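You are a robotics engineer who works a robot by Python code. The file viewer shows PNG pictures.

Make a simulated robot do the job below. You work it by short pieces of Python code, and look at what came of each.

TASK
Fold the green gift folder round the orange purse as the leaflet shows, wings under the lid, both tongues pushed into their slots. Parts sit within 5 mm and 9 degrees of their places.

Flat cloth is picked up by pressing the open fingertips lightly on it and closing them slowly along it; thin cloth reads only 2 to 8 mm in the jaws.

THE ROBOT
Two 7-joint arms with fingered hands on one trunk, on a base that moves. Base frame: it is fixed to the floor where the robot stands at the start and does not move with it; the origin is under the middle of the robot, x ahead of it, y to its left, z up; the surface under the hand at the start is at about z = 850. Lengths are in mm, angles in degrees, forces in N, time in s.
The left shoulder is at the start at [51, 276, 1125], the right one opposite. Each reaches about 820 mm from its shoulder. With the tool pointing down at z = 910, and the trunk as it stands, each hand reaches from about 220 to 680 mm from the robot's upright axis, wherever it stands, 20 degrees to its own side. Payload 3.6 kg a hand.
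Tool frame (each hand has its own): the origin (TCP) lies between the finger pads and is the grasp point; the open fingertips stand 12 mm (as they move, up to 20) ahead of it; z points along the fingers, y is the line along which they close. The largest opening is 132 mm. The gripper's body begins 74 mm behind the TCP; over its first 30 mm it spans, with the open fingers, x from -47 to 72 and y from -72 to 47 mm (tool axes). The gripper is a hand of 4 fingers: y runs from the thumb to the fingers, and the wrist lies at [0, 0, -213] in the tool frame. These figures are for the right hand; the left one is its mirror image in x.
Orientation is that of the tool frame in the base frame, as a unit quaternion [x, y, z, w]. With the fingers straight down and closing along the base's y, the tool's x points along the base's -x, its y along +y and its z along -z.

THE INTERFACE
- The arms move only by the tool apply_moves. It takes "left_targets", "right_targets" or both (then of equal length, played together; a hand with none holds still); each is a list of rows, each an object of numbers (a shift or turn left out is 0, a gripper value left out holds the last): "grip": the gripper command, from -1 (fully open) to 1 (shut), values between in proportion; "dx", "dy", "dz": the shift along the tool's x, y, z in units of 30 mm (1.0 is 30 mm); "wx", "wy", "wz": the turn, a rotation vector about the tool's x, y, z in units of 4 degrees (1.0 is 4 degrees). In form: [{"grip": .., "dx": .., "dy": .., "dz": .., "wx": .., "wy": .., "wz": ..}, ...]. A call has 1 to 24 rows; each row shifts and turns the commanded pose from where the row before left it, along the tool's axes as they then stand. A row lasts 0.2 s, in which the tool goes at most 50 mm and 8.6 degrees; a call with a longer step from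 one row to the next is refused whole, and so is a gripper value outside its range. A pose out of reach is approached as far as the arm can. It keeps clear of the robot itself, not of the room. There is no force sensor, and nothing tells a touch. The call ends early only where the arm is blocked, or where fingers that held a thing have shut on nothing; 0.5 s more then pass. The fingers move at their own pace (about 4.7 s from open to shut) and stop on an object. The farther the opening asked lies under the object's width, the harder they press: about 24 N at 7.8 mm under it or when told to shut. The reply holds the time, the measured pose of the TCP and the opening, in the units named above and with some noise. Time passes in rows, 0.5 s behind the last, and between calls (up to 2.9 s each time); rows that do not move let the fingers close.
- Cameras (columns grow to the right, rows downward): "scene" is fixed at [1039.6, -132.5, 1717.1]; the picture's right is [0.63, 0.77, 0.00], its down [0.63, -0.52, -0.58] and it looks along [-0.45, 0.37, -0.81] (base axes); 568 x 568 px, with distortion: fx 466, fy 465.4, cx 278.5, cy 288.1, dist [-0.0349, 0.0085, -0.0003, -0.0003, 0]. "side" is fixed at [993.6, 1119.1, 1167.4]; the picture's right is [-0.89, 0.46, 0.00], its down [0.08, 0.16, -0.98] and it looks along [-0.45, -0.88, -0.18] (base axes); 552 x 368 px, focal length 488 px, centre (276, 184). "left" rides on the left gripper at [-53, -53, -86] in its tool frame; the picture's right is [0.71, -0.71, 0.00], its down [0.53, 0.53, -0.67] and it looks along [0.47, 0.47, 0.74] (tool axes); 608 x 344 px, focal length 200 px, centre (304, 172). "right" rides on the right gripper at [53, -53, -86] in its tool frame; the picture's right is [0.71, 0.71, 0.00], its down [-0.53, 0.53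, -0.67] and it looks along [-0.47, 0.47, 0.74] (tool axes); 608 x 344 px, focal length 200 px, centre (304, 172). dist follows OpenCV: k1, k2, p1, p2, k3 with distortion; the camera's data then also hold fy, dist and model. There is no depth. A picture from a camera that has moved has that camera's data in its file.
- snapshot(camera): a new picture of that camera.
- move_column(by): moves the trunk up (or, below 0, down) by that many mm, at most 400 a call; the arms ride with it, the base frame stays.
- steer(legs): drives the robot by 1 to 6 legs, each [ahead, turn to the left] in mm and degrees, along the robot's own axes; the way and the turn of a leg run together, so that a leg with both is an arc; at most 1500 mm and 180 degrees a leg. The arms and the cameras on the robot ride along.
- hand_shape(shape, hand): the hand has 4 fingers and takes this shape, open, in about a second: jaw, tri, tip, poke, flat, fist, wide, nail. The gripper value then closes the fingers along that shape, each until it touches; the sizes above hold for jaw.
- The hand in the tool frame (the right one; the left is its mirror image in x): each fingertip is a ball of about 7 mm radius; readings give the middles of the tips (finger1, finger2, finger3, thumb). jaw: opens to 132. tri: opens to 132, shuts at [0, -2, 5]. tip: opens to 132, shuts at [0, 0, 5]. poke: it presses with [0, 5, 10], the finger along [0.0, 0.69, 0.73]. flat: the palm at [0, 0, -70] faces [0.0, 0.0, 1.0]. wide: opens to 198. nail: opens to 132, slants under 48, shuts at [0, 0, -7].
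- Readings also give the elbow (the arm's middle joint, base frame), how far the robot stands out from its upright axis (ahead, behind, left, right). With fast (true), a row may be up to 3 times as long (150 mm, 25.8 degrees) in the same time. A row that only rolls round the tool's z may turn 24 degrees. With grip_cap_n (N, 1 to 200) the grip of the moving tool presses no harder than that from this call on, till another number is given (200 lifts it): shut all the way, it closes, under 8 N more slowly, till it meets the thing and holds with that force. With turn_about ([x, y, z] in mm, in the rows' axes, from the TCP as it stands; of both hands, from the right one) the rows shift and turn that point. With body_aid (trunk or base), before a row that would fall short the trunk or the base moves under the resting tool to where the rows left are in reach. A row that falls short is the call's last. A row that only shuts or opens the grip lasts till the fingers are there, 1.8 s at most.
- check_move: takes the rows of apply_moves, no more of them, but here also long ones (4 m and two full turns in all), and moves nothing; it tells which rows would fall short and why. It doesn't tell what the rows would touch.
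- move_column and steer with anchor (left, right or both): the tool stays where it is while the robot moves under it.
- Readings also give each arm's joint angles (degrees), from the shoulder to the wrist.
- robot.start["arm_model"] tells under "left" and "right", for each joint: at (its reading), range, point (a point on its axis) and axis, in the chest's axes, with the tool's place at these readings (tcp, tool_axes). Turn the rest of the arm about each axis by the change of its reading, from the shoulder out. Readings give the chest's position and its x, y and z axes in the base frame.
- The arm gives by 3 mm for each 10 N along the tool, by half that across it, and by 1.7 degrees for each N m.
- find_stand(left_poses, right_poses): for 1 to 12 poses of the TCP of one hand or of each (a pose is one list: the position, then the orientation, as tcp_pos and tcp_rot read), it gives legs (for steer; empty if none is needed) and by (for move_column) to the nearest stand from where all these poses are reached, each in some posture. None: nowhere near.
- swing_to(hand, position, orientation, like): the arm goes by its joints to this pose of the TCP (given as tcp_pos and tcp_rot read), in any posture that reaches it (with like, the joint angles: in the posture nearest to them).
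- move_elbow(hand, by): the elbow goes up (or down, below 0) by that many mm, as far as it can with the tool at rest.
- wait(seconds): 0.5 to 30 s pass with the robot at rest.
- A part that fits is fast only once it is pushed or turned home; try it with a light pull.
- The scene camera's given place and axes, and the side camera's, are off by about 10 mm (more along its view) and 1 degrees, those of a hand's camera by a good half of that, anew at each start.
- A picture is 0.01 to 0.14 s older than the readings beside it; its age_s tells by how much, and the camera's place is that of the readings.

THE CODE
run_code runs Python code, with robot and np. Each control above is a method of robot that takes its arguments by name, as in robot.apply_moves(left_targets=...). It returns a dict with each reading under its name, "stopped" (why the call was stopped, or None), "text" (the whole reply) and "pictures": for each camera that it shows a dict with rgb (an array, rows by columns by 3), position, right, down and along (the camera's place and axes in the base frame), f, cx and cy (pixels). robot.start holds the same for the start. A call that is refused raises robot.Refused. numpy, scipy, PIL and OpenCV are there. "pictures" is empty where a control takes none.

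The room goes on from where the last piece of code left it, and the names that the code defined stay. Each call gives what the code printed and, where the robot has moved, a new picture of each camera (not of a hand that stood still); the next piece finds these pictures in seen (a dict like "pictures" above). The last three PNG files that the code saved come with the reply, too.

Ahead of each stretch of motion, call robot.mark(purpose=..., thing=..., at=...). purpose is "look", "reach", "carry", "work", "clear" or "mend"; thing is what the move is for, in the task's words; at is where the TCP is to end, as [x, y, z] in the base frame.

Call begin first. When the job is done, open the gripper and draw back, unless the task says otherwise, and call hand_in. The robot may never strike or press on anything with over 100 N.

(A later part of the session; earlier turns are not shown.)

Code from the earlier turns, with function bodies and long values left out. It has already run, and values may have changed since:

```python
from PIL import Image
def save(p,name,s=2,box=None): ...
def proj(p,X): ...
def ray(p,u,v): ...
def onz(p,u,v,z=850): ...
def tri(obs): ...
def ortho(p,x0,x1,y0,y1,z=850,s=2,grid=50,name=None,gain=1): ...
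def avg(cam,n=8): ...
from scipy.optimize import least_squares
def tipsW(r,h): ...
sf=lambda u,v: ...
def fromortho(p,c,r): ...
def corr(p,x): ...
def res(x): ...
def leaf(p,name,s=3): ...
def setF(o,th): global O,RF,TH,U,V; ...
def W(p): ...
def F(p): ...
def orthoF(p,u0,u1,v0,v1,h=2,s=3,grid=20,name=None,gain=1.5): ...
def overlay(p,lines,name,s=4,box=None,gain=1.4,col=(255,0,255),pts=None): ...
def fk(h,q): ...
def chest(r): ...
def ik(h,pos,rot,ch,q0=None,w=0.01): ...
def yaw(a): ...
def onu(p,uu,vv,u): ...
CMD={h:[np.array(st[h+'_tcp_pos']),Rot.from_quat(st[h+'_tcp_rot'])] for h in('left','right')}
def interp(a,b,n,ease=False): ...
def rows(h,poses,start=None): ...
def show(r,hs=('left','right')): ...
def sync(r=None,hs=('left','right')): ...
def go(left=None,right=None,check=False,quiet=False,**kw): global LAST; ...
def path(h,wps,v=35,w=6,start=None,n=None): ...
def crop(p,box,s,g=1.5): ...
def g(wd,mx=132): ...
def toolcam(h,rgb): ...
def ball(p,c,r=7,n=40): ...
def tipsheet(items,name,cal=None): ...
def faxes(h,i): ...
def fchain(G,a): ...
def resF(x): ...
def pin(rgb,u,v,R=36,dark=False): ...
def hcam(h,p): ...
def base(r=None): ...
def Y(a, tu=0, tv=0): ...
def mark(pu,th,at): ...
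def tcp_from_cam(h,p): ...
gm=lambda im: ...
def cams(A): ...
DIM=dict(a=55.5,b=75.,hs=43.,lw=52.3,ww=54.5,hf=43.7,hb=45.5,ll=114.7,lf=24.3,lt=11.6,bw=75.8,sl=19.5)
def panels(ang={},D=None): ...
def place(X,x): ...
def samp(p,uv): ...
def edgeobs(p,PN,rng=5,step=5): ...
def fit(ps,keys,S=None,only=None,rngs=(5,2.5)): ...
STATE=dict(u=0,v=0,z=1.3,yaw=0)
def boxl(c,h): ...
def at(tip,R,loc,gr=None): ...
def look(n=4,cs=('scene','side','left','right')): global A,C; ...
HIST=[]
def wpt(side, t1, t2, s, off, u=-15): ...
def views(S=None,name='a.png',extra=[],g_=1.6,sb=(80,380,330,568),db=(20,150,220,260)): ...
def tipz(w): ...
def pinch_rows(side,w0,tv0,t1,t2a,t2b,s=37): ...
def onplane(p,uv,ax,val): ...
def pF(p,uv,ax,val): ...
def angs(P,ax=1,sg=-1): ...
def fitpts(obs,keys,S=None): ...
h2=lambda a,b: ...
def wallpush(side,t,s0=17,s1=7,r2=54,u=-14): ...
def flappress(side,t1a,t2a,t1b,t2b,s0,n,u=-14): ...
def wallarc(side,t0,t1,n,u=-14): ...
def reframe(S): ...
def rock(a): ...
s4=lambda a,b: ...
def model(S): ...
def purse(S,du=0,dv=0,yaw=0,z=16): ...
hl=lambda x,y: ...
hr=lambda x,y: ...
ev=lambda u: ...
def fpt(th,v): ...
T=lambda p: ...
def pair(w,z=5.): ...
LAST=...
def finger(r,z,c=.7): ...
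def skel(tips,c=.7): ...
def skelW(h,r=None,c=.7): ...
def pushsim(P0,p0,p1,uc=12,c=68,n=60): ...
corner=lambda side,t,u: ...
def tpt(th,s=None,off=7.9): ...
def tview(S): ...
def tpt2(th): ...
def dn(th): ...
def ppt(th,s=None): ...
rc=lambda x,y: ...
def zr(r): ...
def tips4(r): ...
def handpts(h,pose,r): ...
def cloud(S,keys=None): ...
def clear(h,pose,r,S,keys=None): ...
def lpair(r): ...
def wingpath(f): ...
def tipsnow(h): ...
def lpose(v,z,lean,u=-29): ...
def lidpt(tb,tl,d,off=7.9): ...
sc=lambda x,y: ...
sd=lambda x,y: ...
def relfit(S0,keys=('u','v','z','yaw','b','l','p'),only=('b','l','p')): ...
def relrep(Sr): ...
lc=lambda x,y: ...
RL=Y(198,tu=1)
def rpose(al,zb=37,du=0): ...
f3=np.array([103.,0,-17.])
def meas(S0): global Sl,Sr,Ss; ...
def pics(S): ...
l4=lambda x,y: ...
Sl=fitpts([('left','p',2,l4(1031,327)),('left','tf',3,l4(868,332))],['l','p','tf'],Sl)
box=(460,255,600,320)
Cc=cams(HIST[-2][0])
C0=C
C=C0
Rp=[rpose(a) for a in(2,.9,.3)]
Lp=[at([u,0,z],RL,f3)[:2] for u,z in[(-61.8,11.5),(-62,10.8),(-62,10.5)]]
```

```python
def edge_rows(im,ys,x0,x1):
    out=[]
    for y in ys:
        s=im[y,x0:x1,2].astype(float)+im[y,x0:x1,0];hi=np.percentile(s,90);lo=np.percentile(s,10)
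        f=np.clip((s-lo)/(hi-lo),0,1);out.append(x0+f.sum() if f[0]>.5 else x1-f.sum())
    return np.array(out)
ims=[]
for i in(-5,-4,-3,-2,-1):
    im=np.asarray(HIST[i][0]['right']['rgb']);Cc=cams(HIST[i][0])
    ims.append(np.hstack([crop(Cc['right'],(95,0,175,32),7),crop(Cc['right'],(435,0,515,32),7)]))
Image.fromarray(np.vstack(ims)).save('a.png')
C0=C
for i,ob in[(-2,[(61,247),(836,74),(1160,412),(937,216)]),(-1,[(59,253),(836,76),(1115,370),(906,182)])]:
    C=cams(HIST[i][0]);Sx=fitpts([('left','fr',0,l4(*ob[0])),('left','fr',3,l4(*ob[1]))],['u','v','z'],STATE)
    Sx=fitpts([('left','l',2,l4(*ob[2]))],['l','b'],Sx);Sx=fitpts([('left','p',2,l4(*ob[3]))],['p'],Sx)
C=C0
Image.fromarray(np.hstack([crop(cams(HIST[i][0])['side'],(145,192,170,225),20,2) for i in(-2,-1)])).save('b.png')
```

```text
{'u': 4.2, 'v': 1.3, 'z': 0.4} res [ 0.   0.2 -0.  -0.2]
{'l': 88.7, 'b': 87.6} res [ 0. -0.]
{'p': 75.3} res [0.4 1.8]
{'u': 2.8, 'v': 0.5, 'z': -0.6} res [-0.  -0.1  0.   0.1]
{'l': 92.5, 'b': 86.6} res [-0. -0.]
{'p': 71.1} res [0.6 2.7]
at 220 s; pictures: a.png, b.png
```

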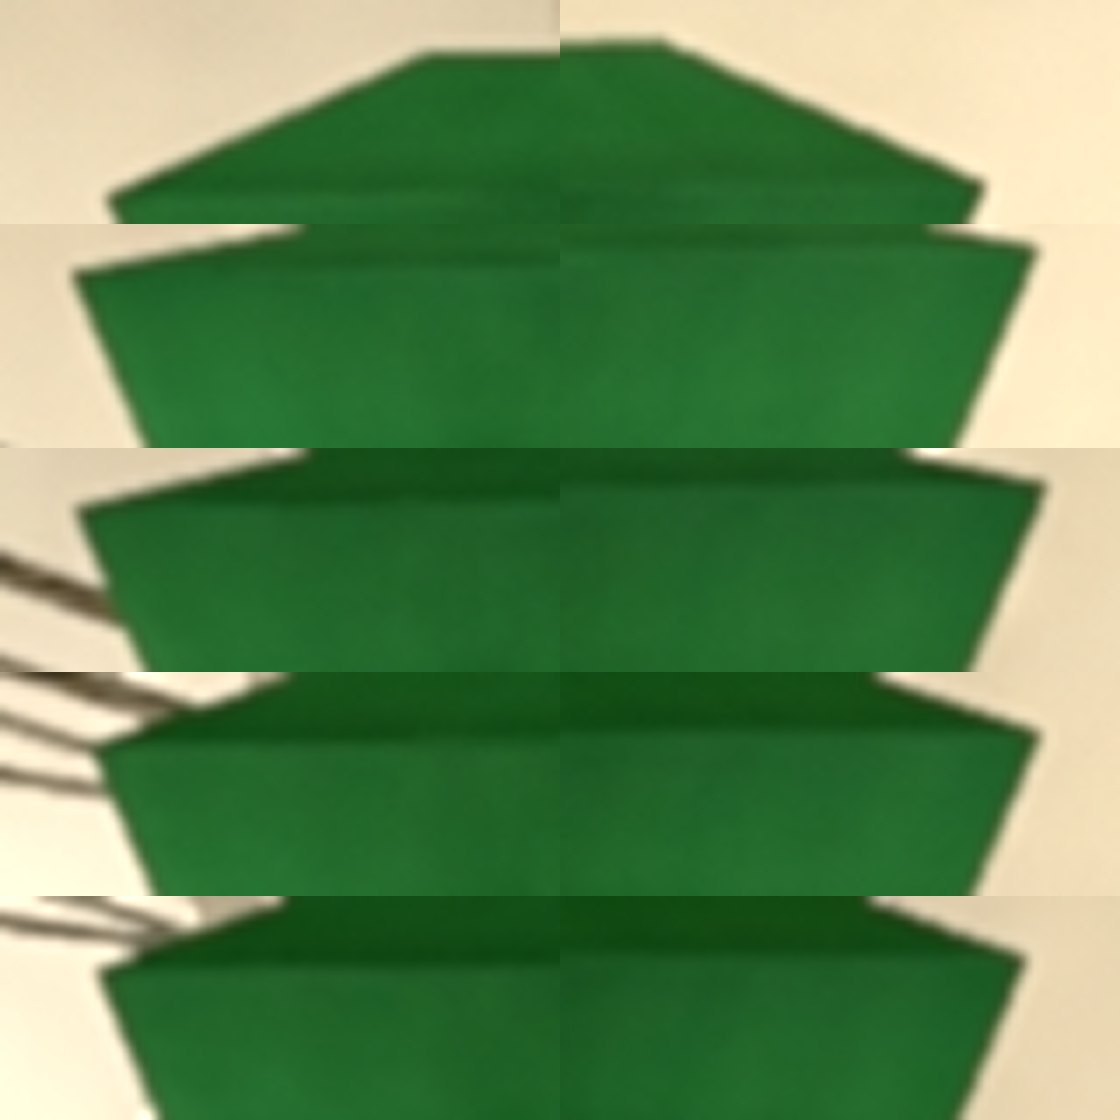

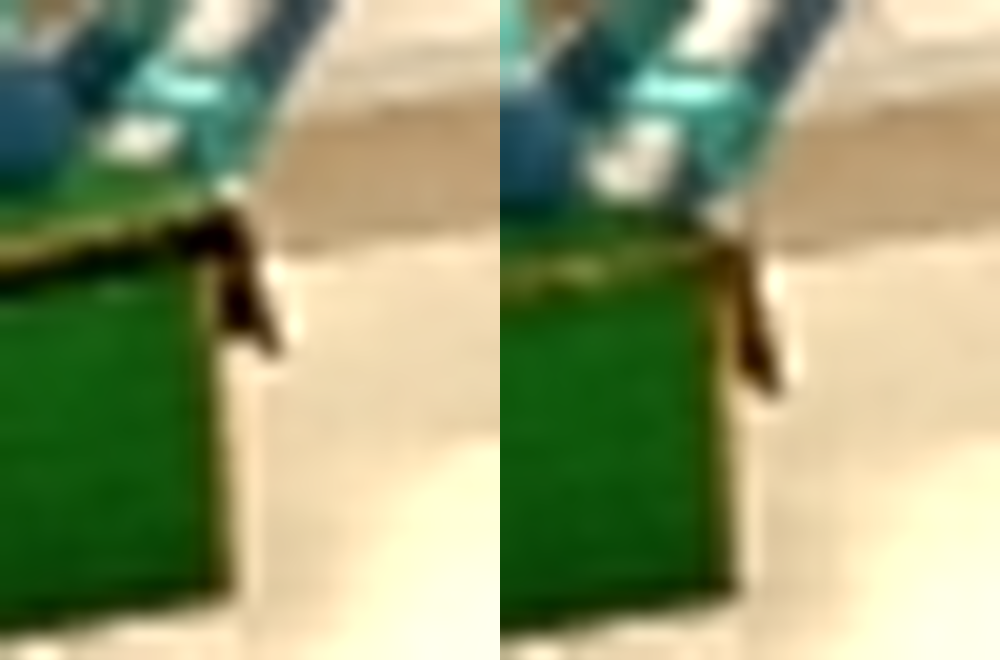

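```python
obs={-5:[(106,197),(428,54),(985,186),(662,42),210.5],-4:[(72,272),(303,226),(1038,246),(925,226),216.5],-3:[(75,510),(305,452),(1047,486),(905,452),217.5],-2:[(93,748),(287,675),(1040,734),(872,675),218.5],-1:[(97,971),(285,899),(1027,958),(865,899),218.8]}
for j,(i,ob) in enumerate(obs.items()):
    Cc=cams(HIST[i][0])['right'];y0=224*j
    a=np.array([95+ob[0][0]/7,(ob[0][1]-y0)/7]);a2=np.array([95+ob[1][0]/7,(ob[1][1]-y0)/7]);b=np.array([435+(ob[2][0]-560)/7,(ob[2][1]-y0)/7]);b2=np.array([435+(ob[3][0]-560)/7,(ob[3][1]-y0)/7])
    im=np.asarray(Cc['rgb']).astype(float);col=im[200:230,280:330,0].mean(1);yb=200+(1-np.clip((col-col[:4].mean())/(col[-4:].mean()-col[:4].mean()),0,1)).sum()
    def f(x):
        M=model({**STATE,'b':90,**dict(zip(['u','v','z','yaw','l','p'],x))});P=proj(Cc,M['p']);Lb=proj(Cc,M['l'])
        cr=lambda p,q,r:((q-p)[0]*(r-p)[1]-(q-p)[1]*(r-p)[0])/np.linalg.norm(q-p)
        return np.r_[P[0]-a,P[3]-b,cr(P[0],P[1],a2),cr(P[3],P[2],b2),(Lb[0,1]+Lb[3,1])/2-yb]
    s=least_squares(f,[3,.1,1,.1,[65,71,79,86,89][j],75]);print(i,s.x.round(1),s.fun.round(1),round(yb,1))
```

```text
-5 [ 0.2 -1.1  2.6 -0.2 66.  75.2] [ 0.  0.  0. -0.  0.  0. -0.] 213.1
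-4 [ 5.6  0.4  1.6  0.1 72.2 75.3] [-0. -0. -0.  0. -0. -0.  0.] 218.0
-3 [ 3.9  0.2  1.4  0.  79.3 73.7] [ 0.  0.  0. -0.  0.  0.  0.] 218.8
-2 [ 4.9  0.2  0.1 -0.3 86.5 69.7] [-0.  -0.1 -0.   0.1 -0.1 -0.1  0. ] 219.3
-1 [ 3.4 -0.1  0.9 -0.3 89.4 69.1] [-0.  -0.  -0.   0.1 -0.1 -0.1 -0. ] 219.2
at 220 s; pictures: none, as the robot has not moved
```

```python
RL2=Y(198,tu=-4)
Lp=[at([u,0,z],Y(198,tu=tu),f3)[:2] for u,z,tu in[(-64.5,11.5,1),(-69,12,1),(-77,14,0),(-82,22,-2),(-80,30,-4),(-75,32,-4),(-72.5,31.7,-4),(-70.5,31.2,-4),(-69,30.8,-4)]]
Rp=[rpose(a,37,du) for a,du in[(.3,1),(.1,2),(-.8,2),(-1.2,2)]]
mark('work','flap and tongues of the green gift folder',Lp[-1][0])
r=go(left=Lp,right=Rp,check=True)
if 'every row' in r['text']:
    go(left=Lp,right=Rp);look(6);print(F(tipsW(LAST,'left'))[2],F(tipsW(LAST,'right')))
    STATE.update(u=3,l=90,b=90,p=79);pics(STATE)
```

```text
every row is in reach
left fingertips at the last pose, as now bent (base frame): [[563.0, -300.0, 868.0], [707.0, -328.0, 876.0], [736.0, -183.0, 882.0], [590.0, -155.0, 873.0]]
right fingertips at the last pose, as now bent (base frame): [[749.0, -125.0, 902.0], [847.0, -97.0, 889.0], [876.0, -196.0, 888.0], [778.0, -224.0, 901.0]]
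t 222.3 stopped None
left F [-166.21  -32.16    4.8 ] err [-0.68 -0.33 -2.21] [-0.06  0.33  0.18] w 195.3 q [55.4, 57.4, -74.8, 123.0, -112.7, 76.4, 97.8] 
   tips [[-103.4, 0.0, -17.4], [-0.4, 104.4, -17.5], [104.5, 0.3, -17.0], [1.0, -105.4, -19.5]]
right F [16.18 -0.53 49.7 ] err [ 2.28 -0.53  0.91] [-0.03  0.26 -0.16] w 131.8 q [97.6, 19.6, -102.1, 94.4, 95.9, -52.8, 134.0] 
   tips [[73.2, 0.4, 5.4], [0.6, 73.4, 5.2], [-71.4, 0.3, 5.3], [0.6, -73.5, 5.4]]
[-68.13   0.19  28.1 ] [[-35.41  51.66  51.37]
 [ 66.61  51.65  37.48]
 [ 65.53 -50.95  37.53]
 [-36.61 -51.93  51.54]]
at 222 s; pictures: scene, left, side, b.png, a.png
```

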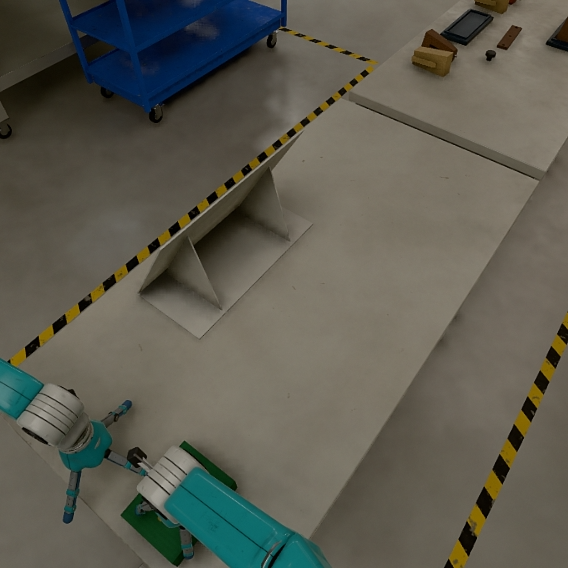

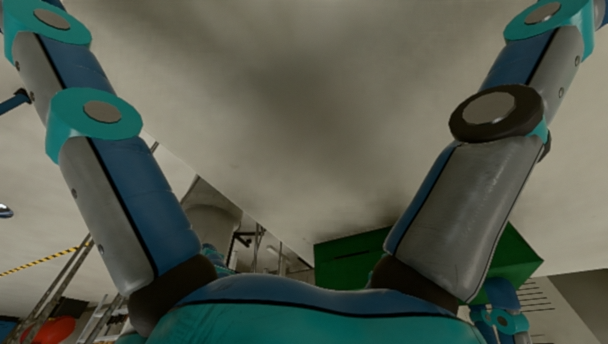

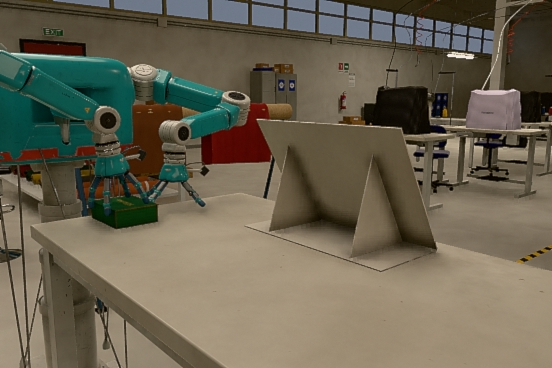

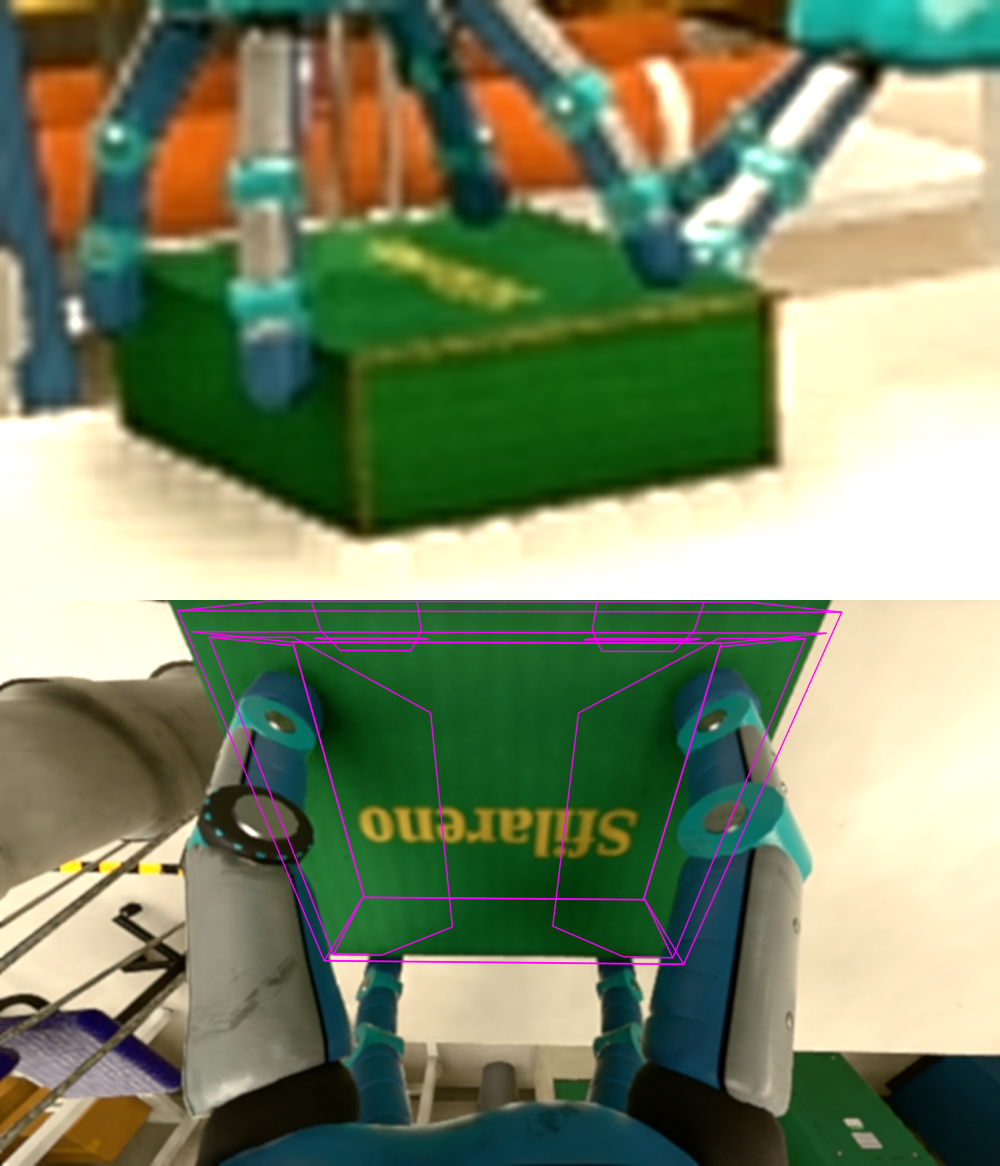

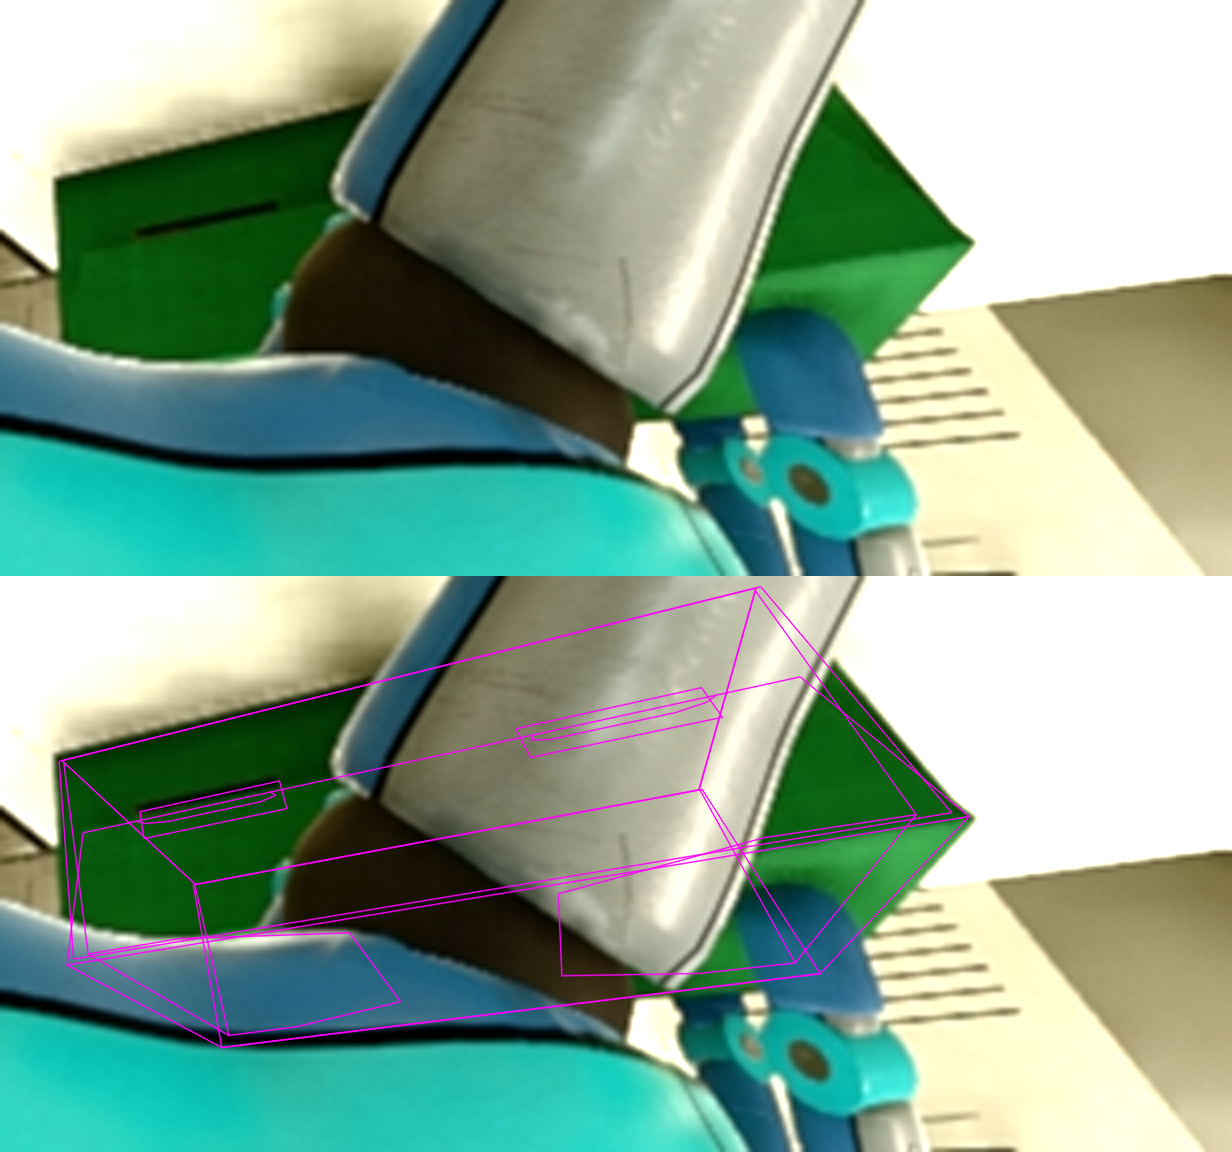

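```python
print(STATE)
print(CMD)
import inspect
print(tipsnow('left'));print(tipsnow('right'))
pics(STATE)
```

```text
{'u': 3, 'v': 0.5, 'z': 0.7, 'yaw': -0.6, 'n1': 93, 'n2': 87, 'f1': 94, 'f2': 87, 'fr': 90, 'tn': 87, 'tf': 87, 'p': 79, 'b': 90, 'l': 90}
{'left': [array([ 648.56, -240.99,  857.01]), Rotation.from_matrix(array([[ 0.83,  0.56,  0.07],
                            [ 0.56, -0.83,  0.02],
                            [ 0.07,  0.02, -1.  ]]))], 'right': [array([ 812.06, -160.52,  898.79]), Rotation.from_matrix(array([[-0.87,  0.48, -0.13],
                            [ 0.48,  0.87, -0.04],
                            [ 0.09, -0.09, -0.99]]))]}
[[ 563. -300.  868.]
 [ 707. -328.  876.]
 [ 735. -183.  880.]
 [ 590. -155.  873.]]
[[ 749. -125.  902.]
 [ 847.  -97.  889.]
 [ 875. -195.  888.]
 [ 778. -224.  902.]]
at 222 s; pictures: scene, side, b.png, a.png
```

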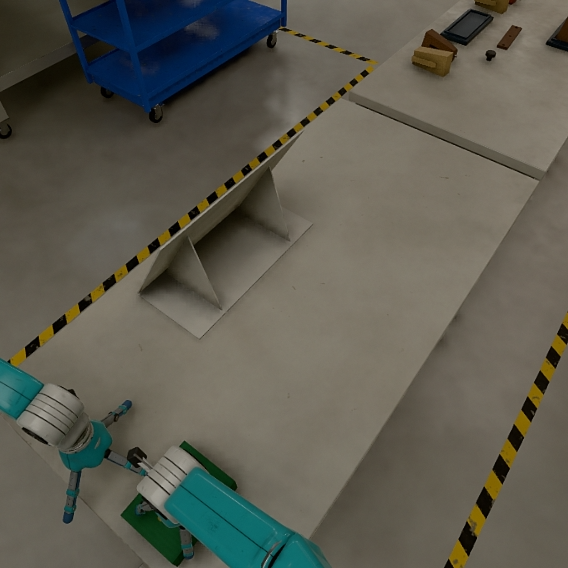

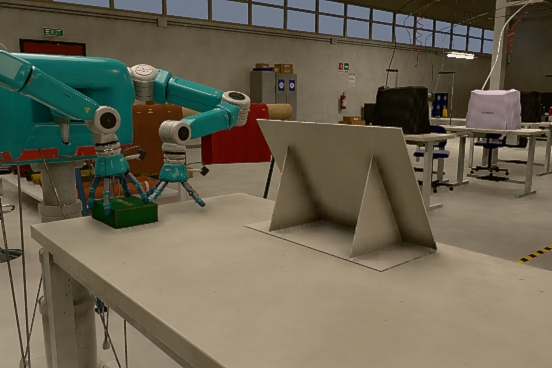

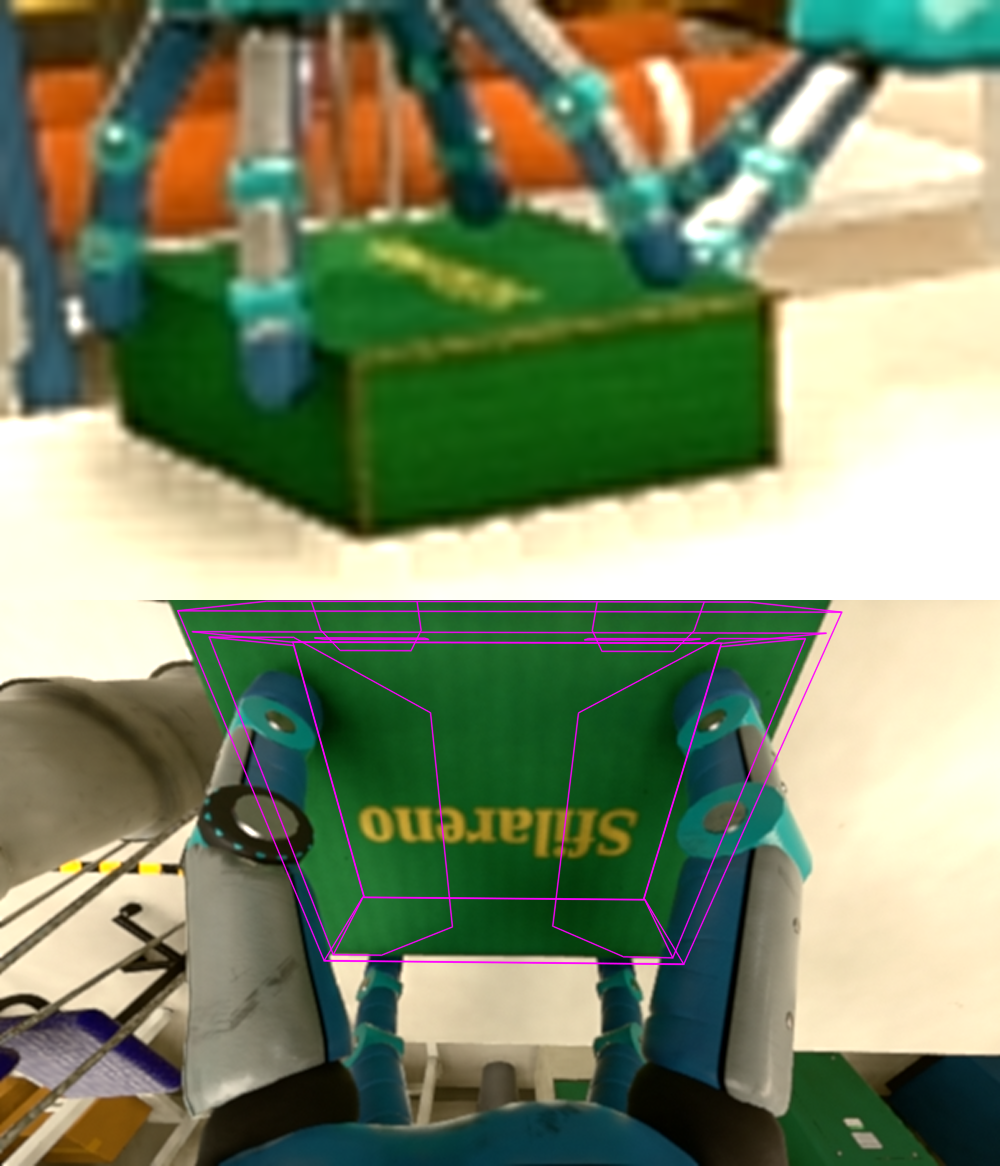

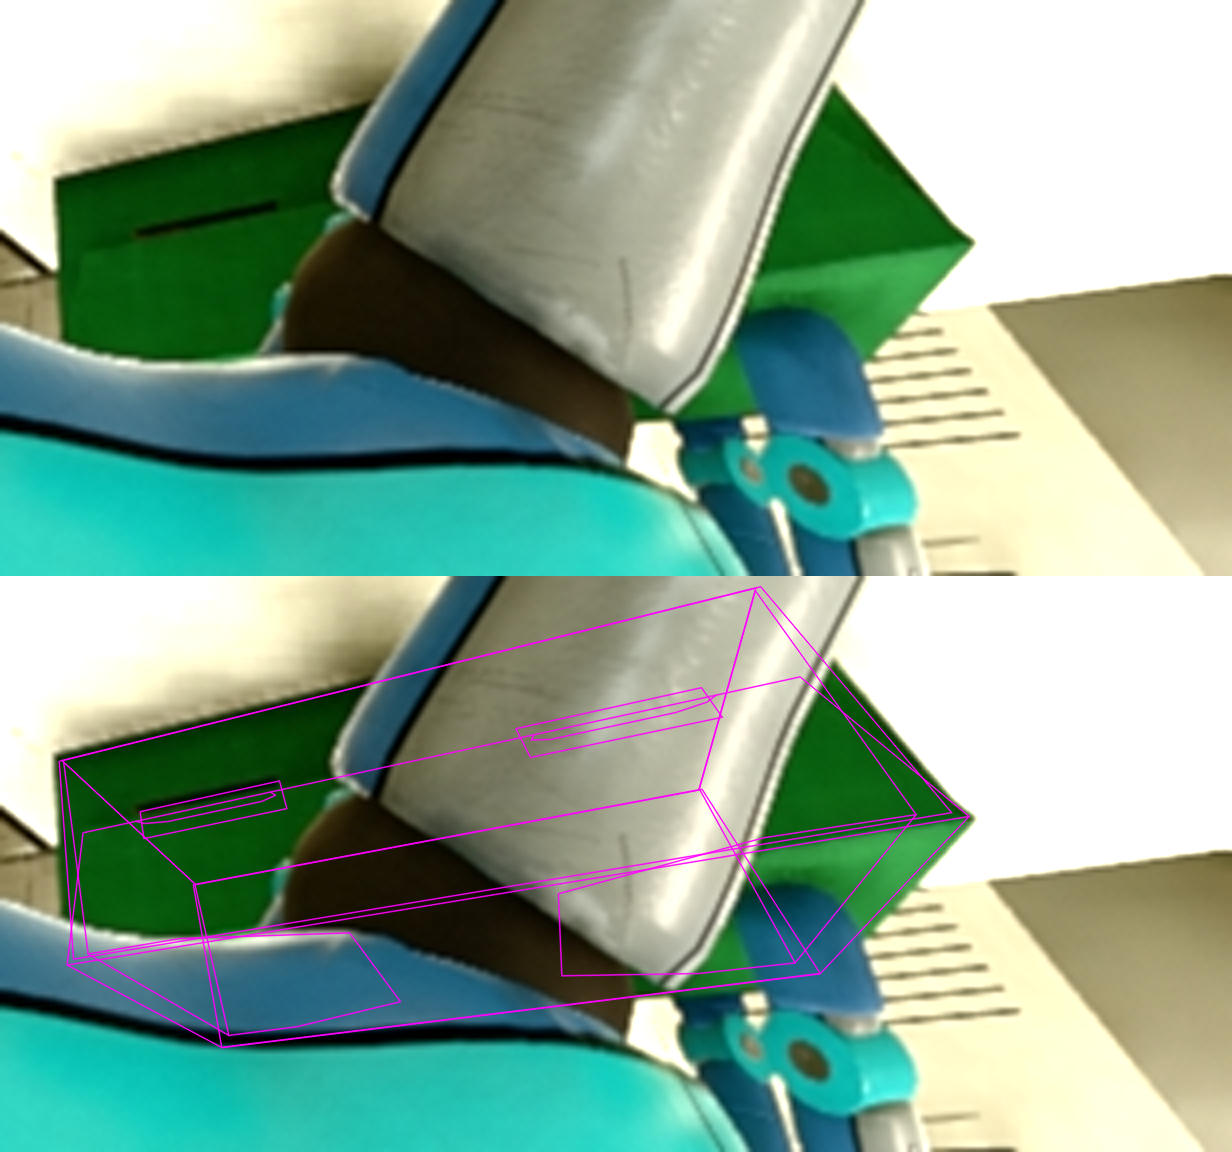

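```python
print(F(tipsW(LAST,'left')));print(F(tipsW(LAST,'right')))
S=dict(STATE);S.update(u=0,p=86)
pics(S)
```

```text
[[-265.36  -64.42   15.91]
 [-135.2  -131.46   24.41]
 [ -68.13    0.19   28.1 ]
 [-199.34   68.3    22.13]]
[[-35.41  51.66  51.37]
 [ 66.61  51.65  37.48]
 [ 65.53 -50.95  37.53]
 [-36.61 -51.93  51.54]]
at 222 s; pictures: b.png, a.png
```

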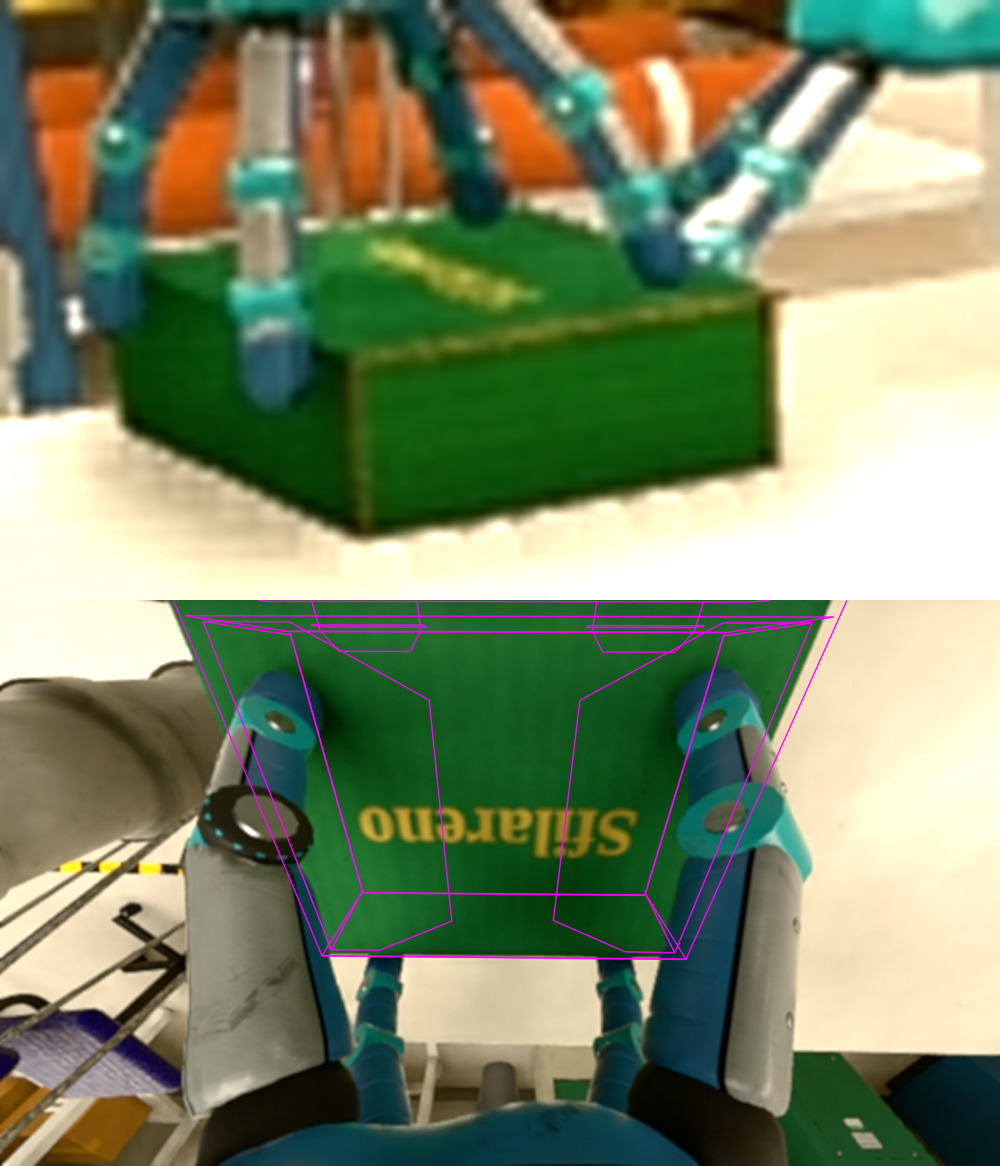

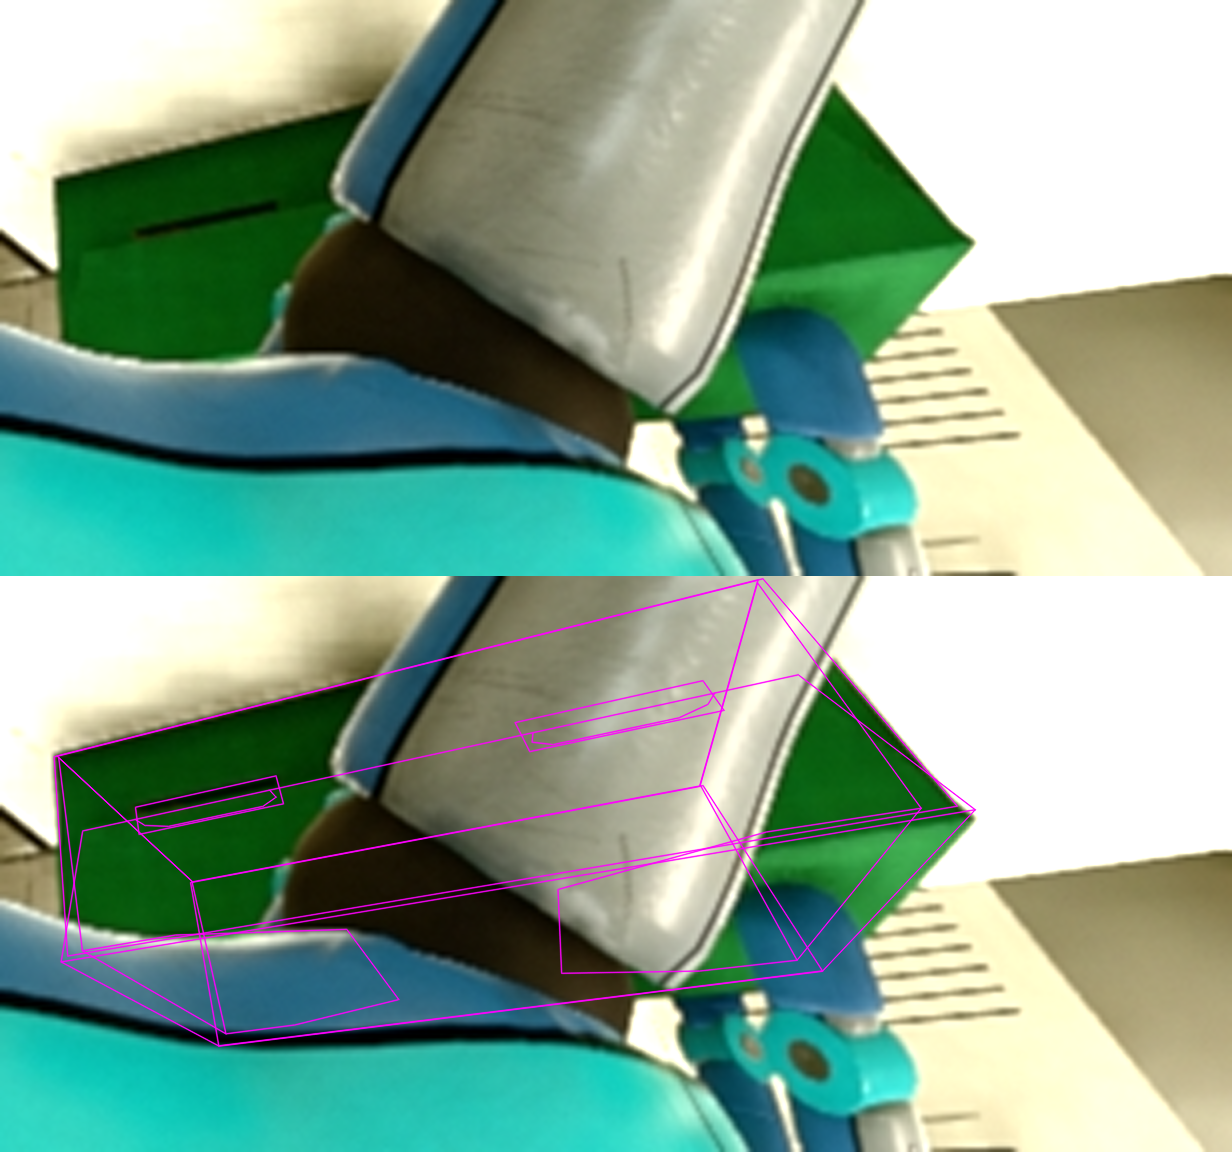

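```python
STATE.update(u=0,p=86)
tL=at([-63.5,0,30.8],RL2,f3)[:2]
mark('work','both tongues, pushed into their slots',tL[0])
n=6
r=go(left=path('left',[tL],n=n),right=path('right',[rpose(-1.2,37,0.3)],n=n))
print(F(tipsW(LAST,'left'))[2]);print(F(tipsW(LAST,'right')))
look();S=dict(STATE);S.update(p=90);pics(S)
```

```text
t 224.0 stopped None
left F [-161.97  -32.25    5.5 ] err [-1.93 -0.42 -1.51] [-0.07  0.33  0.29] w 195.9 q [55.6, 56.6, -74.7, 122.9, -112.7, 76.8, 98.4] 
   tips [[-103.4, 0.0, -17.4], [-0.4, 104.4, -17.5], [104.5, 0.3, -17.0], [1.0, -105.4, -19.5]]
right F [15.92  0.38 50.8 ] err [3.73 0.38 2.03] [ 0.01  0.12 -0.28] w 131.8 q [98.5, 19.4, -103.1, 94.2, 96.9, -51.9, 133.8] 
   tips [[71.8, -0.2, 5.3], [-0.6, 73.9, 5.8], [-73.9, 0.2, 5.4], [0.6, -73.5, 5.4]]
[-63.95   0.29  28.79]
[[-35.    51.25  52.38]
 [ 67.59  51.96  37.99]
 [ 66.87 -51.98  38.41]
 [-36.98 -50.92  52.47]]
at 224 s; pictures: scene, left, side, b.png, a.png
```

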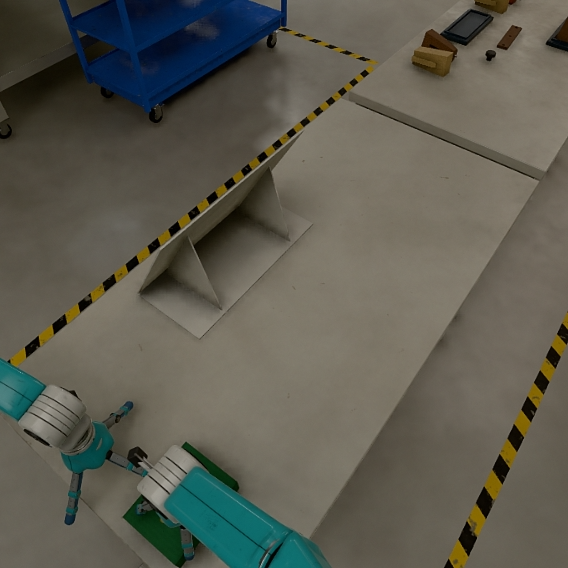

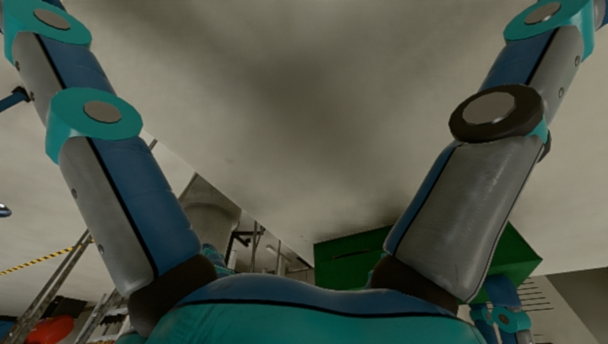

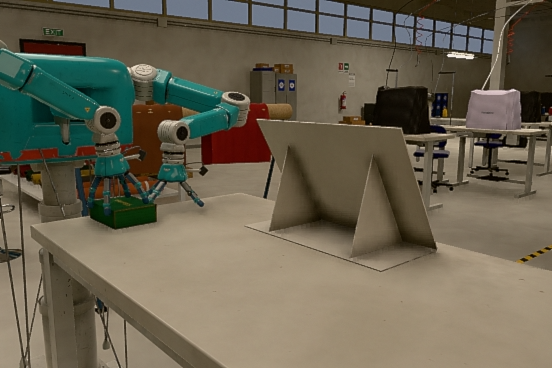

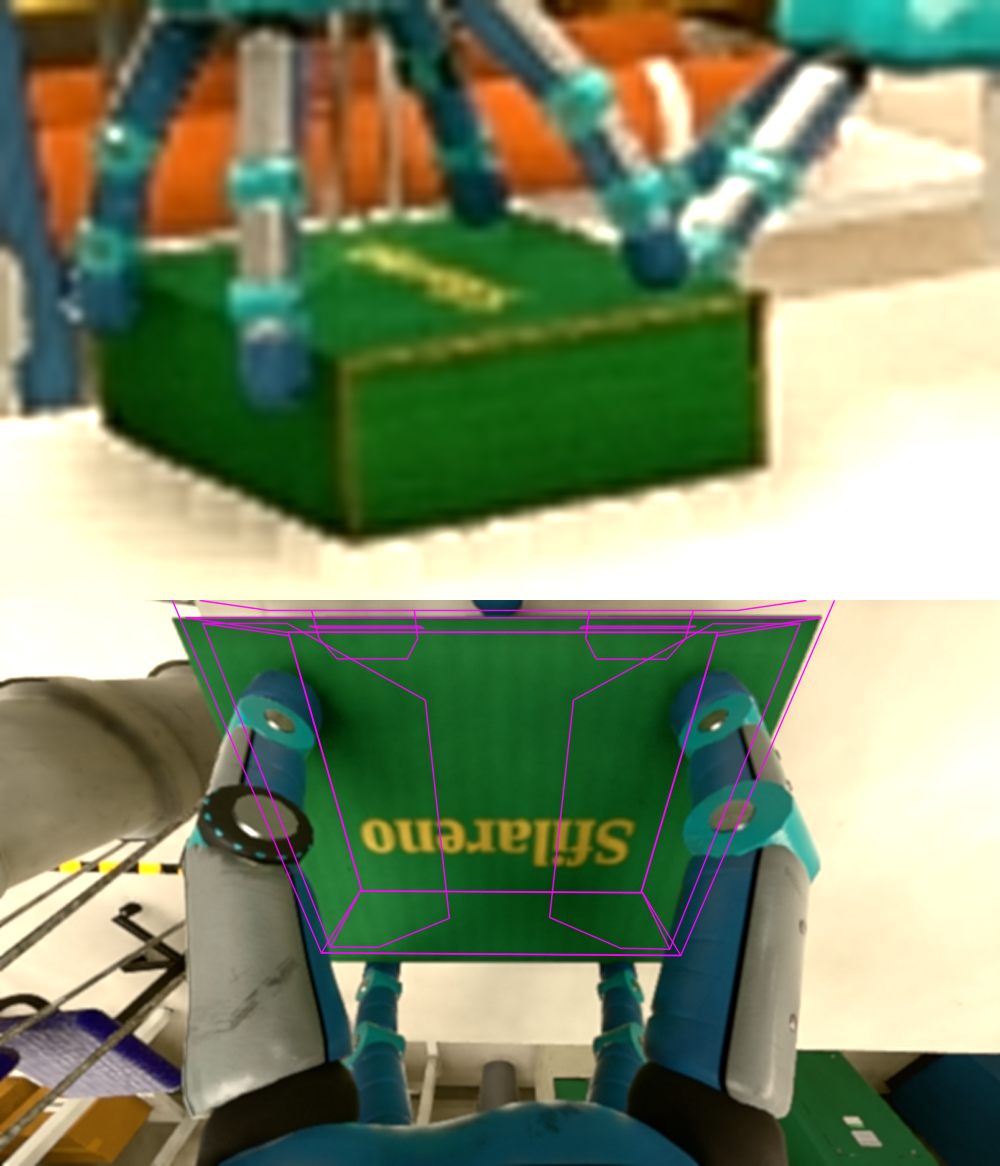

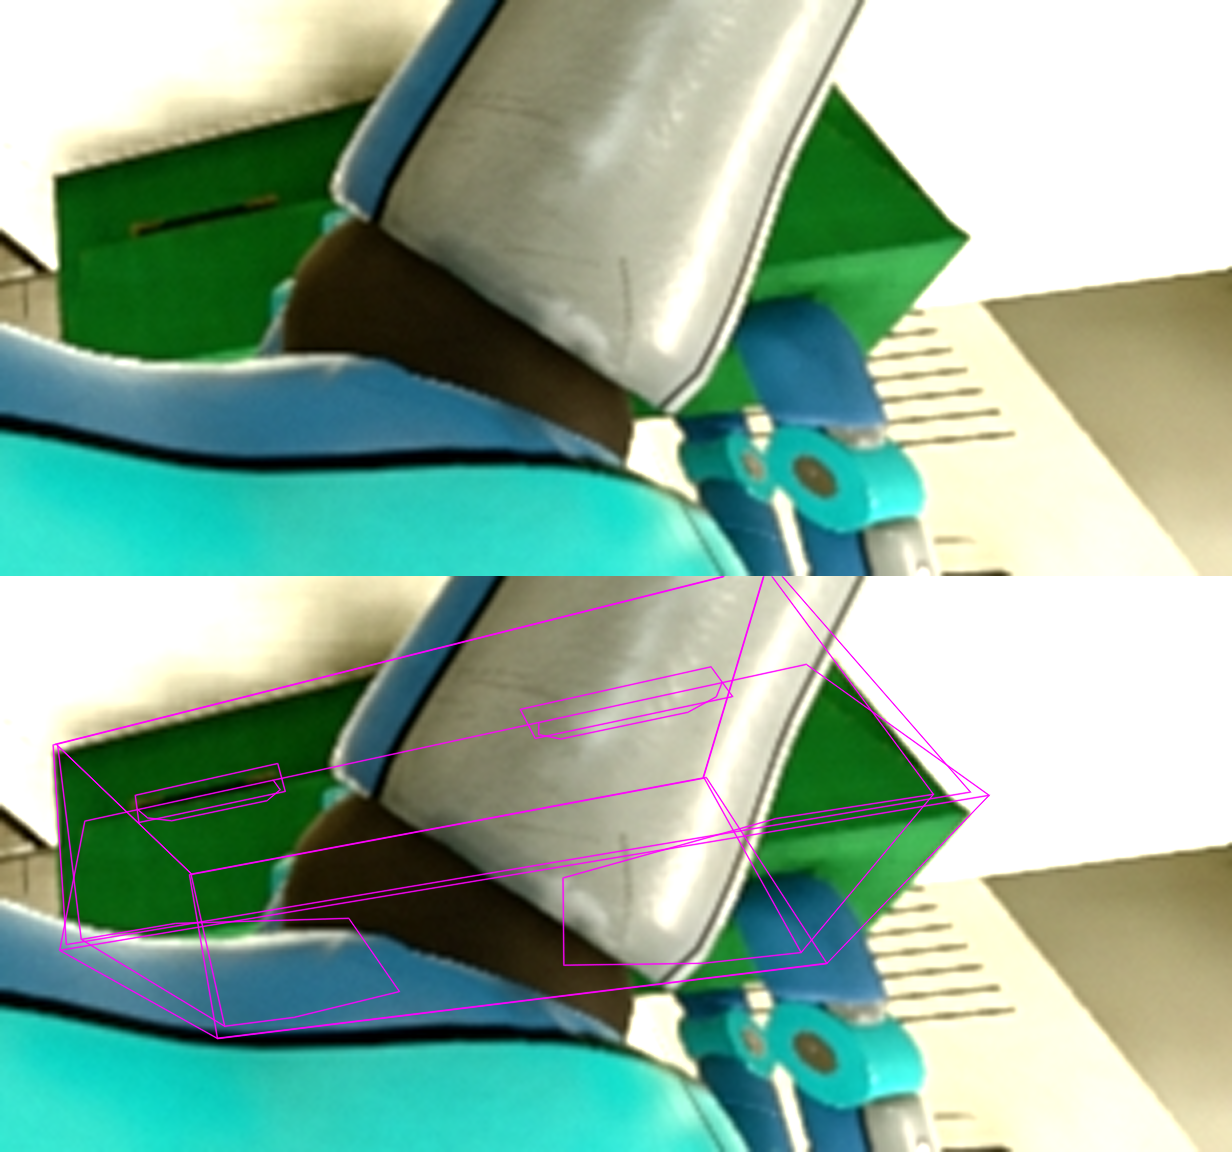

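```python
print(DIM)
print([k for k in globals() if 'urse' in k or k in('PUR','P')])
look(12,('left','side','right','scene'))
im=crop(C['left'],(320,235,385,275),18,3.2)
Image.fromarray(im).save('a.png')
print(F(np.array(C['left']['position'])) if isinstance(C['left'],dict) and 'position' in C['left'] else C['left'].keys())
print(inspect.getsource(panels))
```

```text
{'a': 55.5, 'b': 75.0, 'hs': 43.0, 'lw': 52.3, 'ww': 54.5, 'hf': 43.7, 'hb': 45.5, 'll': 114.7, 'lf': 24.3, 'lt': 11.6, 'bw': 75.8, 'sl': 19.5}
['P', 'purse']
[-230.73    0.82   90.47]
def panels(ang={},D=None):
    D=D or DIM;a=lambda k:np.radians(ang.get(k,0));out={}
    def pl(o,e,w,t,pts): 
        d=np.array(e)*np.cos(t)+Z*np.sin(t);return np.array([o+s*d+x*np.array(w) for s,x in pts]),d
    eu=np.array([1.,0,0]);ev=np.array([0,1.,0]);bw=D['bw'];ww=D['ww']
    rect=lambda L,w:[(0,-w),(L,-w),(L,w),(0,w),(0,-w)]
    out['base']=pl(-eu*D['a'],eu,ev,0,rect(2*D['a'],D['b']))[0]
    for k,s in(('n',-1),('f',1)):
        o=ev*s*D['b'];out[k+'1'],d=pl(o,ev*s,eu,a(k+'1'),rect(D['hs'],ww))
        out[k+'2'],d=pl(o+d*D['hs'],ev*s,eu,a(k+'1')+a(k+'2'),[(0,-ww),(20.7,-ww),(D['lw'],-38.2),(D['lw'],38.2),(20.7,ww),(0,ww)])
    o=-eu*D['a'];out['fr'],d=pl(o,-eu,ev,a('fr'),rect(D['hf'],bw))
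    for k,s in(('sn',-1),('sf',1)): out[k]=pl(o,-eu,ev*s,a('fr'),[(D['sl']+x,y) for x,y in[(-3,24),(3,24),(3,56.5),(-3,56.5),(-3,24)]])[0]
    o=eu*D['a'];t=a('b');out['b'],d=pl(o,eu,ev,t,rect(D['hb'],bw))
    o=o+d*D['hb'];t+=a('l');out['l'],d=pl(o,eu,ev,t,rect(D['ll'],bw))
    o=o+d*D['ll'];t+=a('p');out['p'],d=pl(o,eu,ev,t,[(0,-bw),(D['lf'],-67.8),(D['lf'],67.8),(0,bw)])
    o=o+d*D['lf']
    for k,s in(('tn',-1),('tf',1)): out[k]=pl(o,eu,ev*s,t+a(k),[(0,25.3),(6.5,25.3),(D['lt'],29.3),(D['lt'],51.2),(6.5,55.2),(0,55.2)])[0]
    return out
at 224 s; pictures: a.png
```

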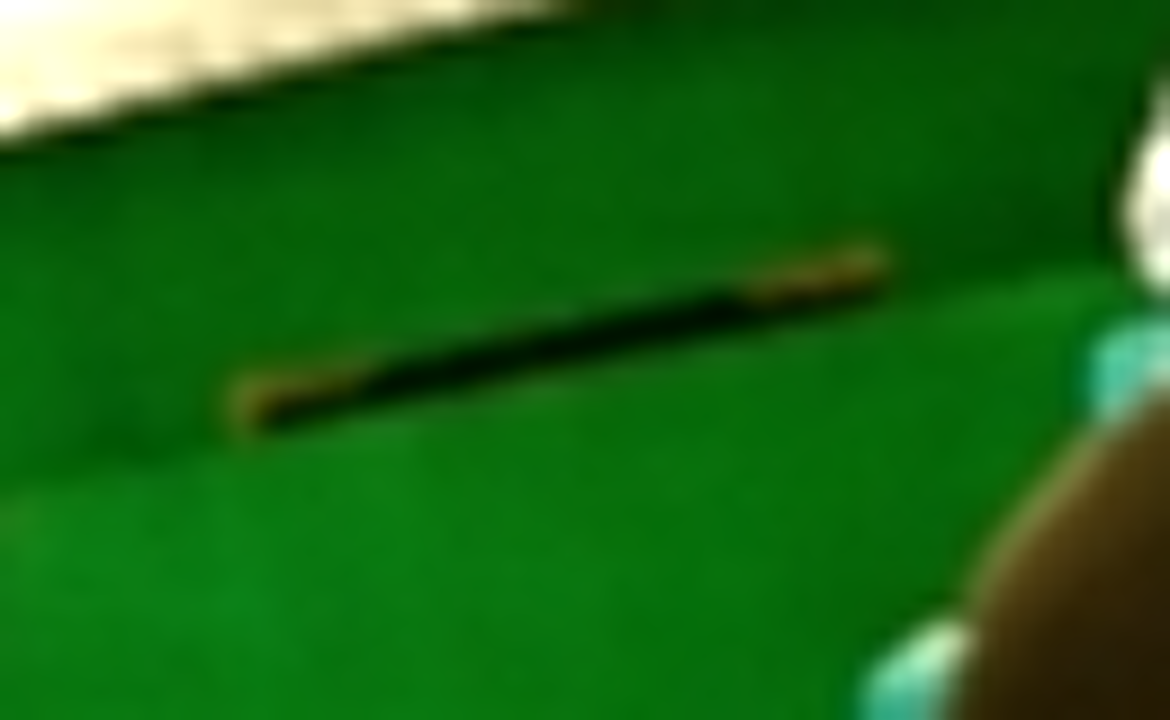

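```python
RL3=Y(225,tu=-2)
w1=at([-78,1,30.8],RL2,f3)[:2]
w2=at([-84,73,24],RL3,f3)[:2]
pL=path('left',[w1],n=5)+path('left',[w2],start=w1,n=7)
for p,R in pL: print(F(p+R.apply(f3)).round(0),F(p+R.apply([0,104,-17])).round(0),F(p+R.apply([-104,0,-17])).round(0),F(p+R.apply([0,-105,-19])).round(0))
r=go(left=pL,check=True)
```

```text
[-66.   0.  31.] [-132. -131.   26.] [-262.  -64.   17.] [-196.   68.   24.]
[-69.   0.  31.] [-135. -130.   26.] [-265.  -64.   17.] [-199.   68.   24.]
[-72.   1.  31.] [-138. -130.   26.] [-269.  -63.   17.] [-203.   69.   24.]
[-76.   1.  31.] [-141. -130.   26.] [-272.  -63.   17.] [-206.   69.   24.]
[-78.   1.  31.] [-144. -130.   26.] [-274.  -63.   17.] [-208.   69.   24.]
[-78.   9.  30.] [-137. -125.   26.] [-271.  -65.   17.] [-211.   71.   23.]
[-78.  20.  29.] [-127. -118.   26.] [-265.  -67.   18.] [-215.   72.   23.]
[-78.  32.  28.] [-117. -109.   26.] [-259.  -69.   18.] [-219.   74.   22.]
[-79.  45.  27.] [-107.  -99.   25.] [-251.  -71.   18.] [-223.   75.   22.]
[-81.  56.  26.] [-97. -89.  25.] [-243.  -72.   18.] [-227.   75.   21.]
[-82.  66.  25.] [-89. -80.  24.] [-236.  -73.   19.] [-229.   75.   21.]
[-84.  73.  24.] [-83. -73.  24.] [-230.  -73.   19.] [-231.   74.   21.]
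every row is in reach
left fingertips at the last pose, as now bent (base frame): [[600.0, -299.0, 869.0], [741.0, -258.0, 874.0], [700.0, -117.0, 873.0], [558.0, -157.0, 870.0]]
at 224 s; pictures: scene, side
```

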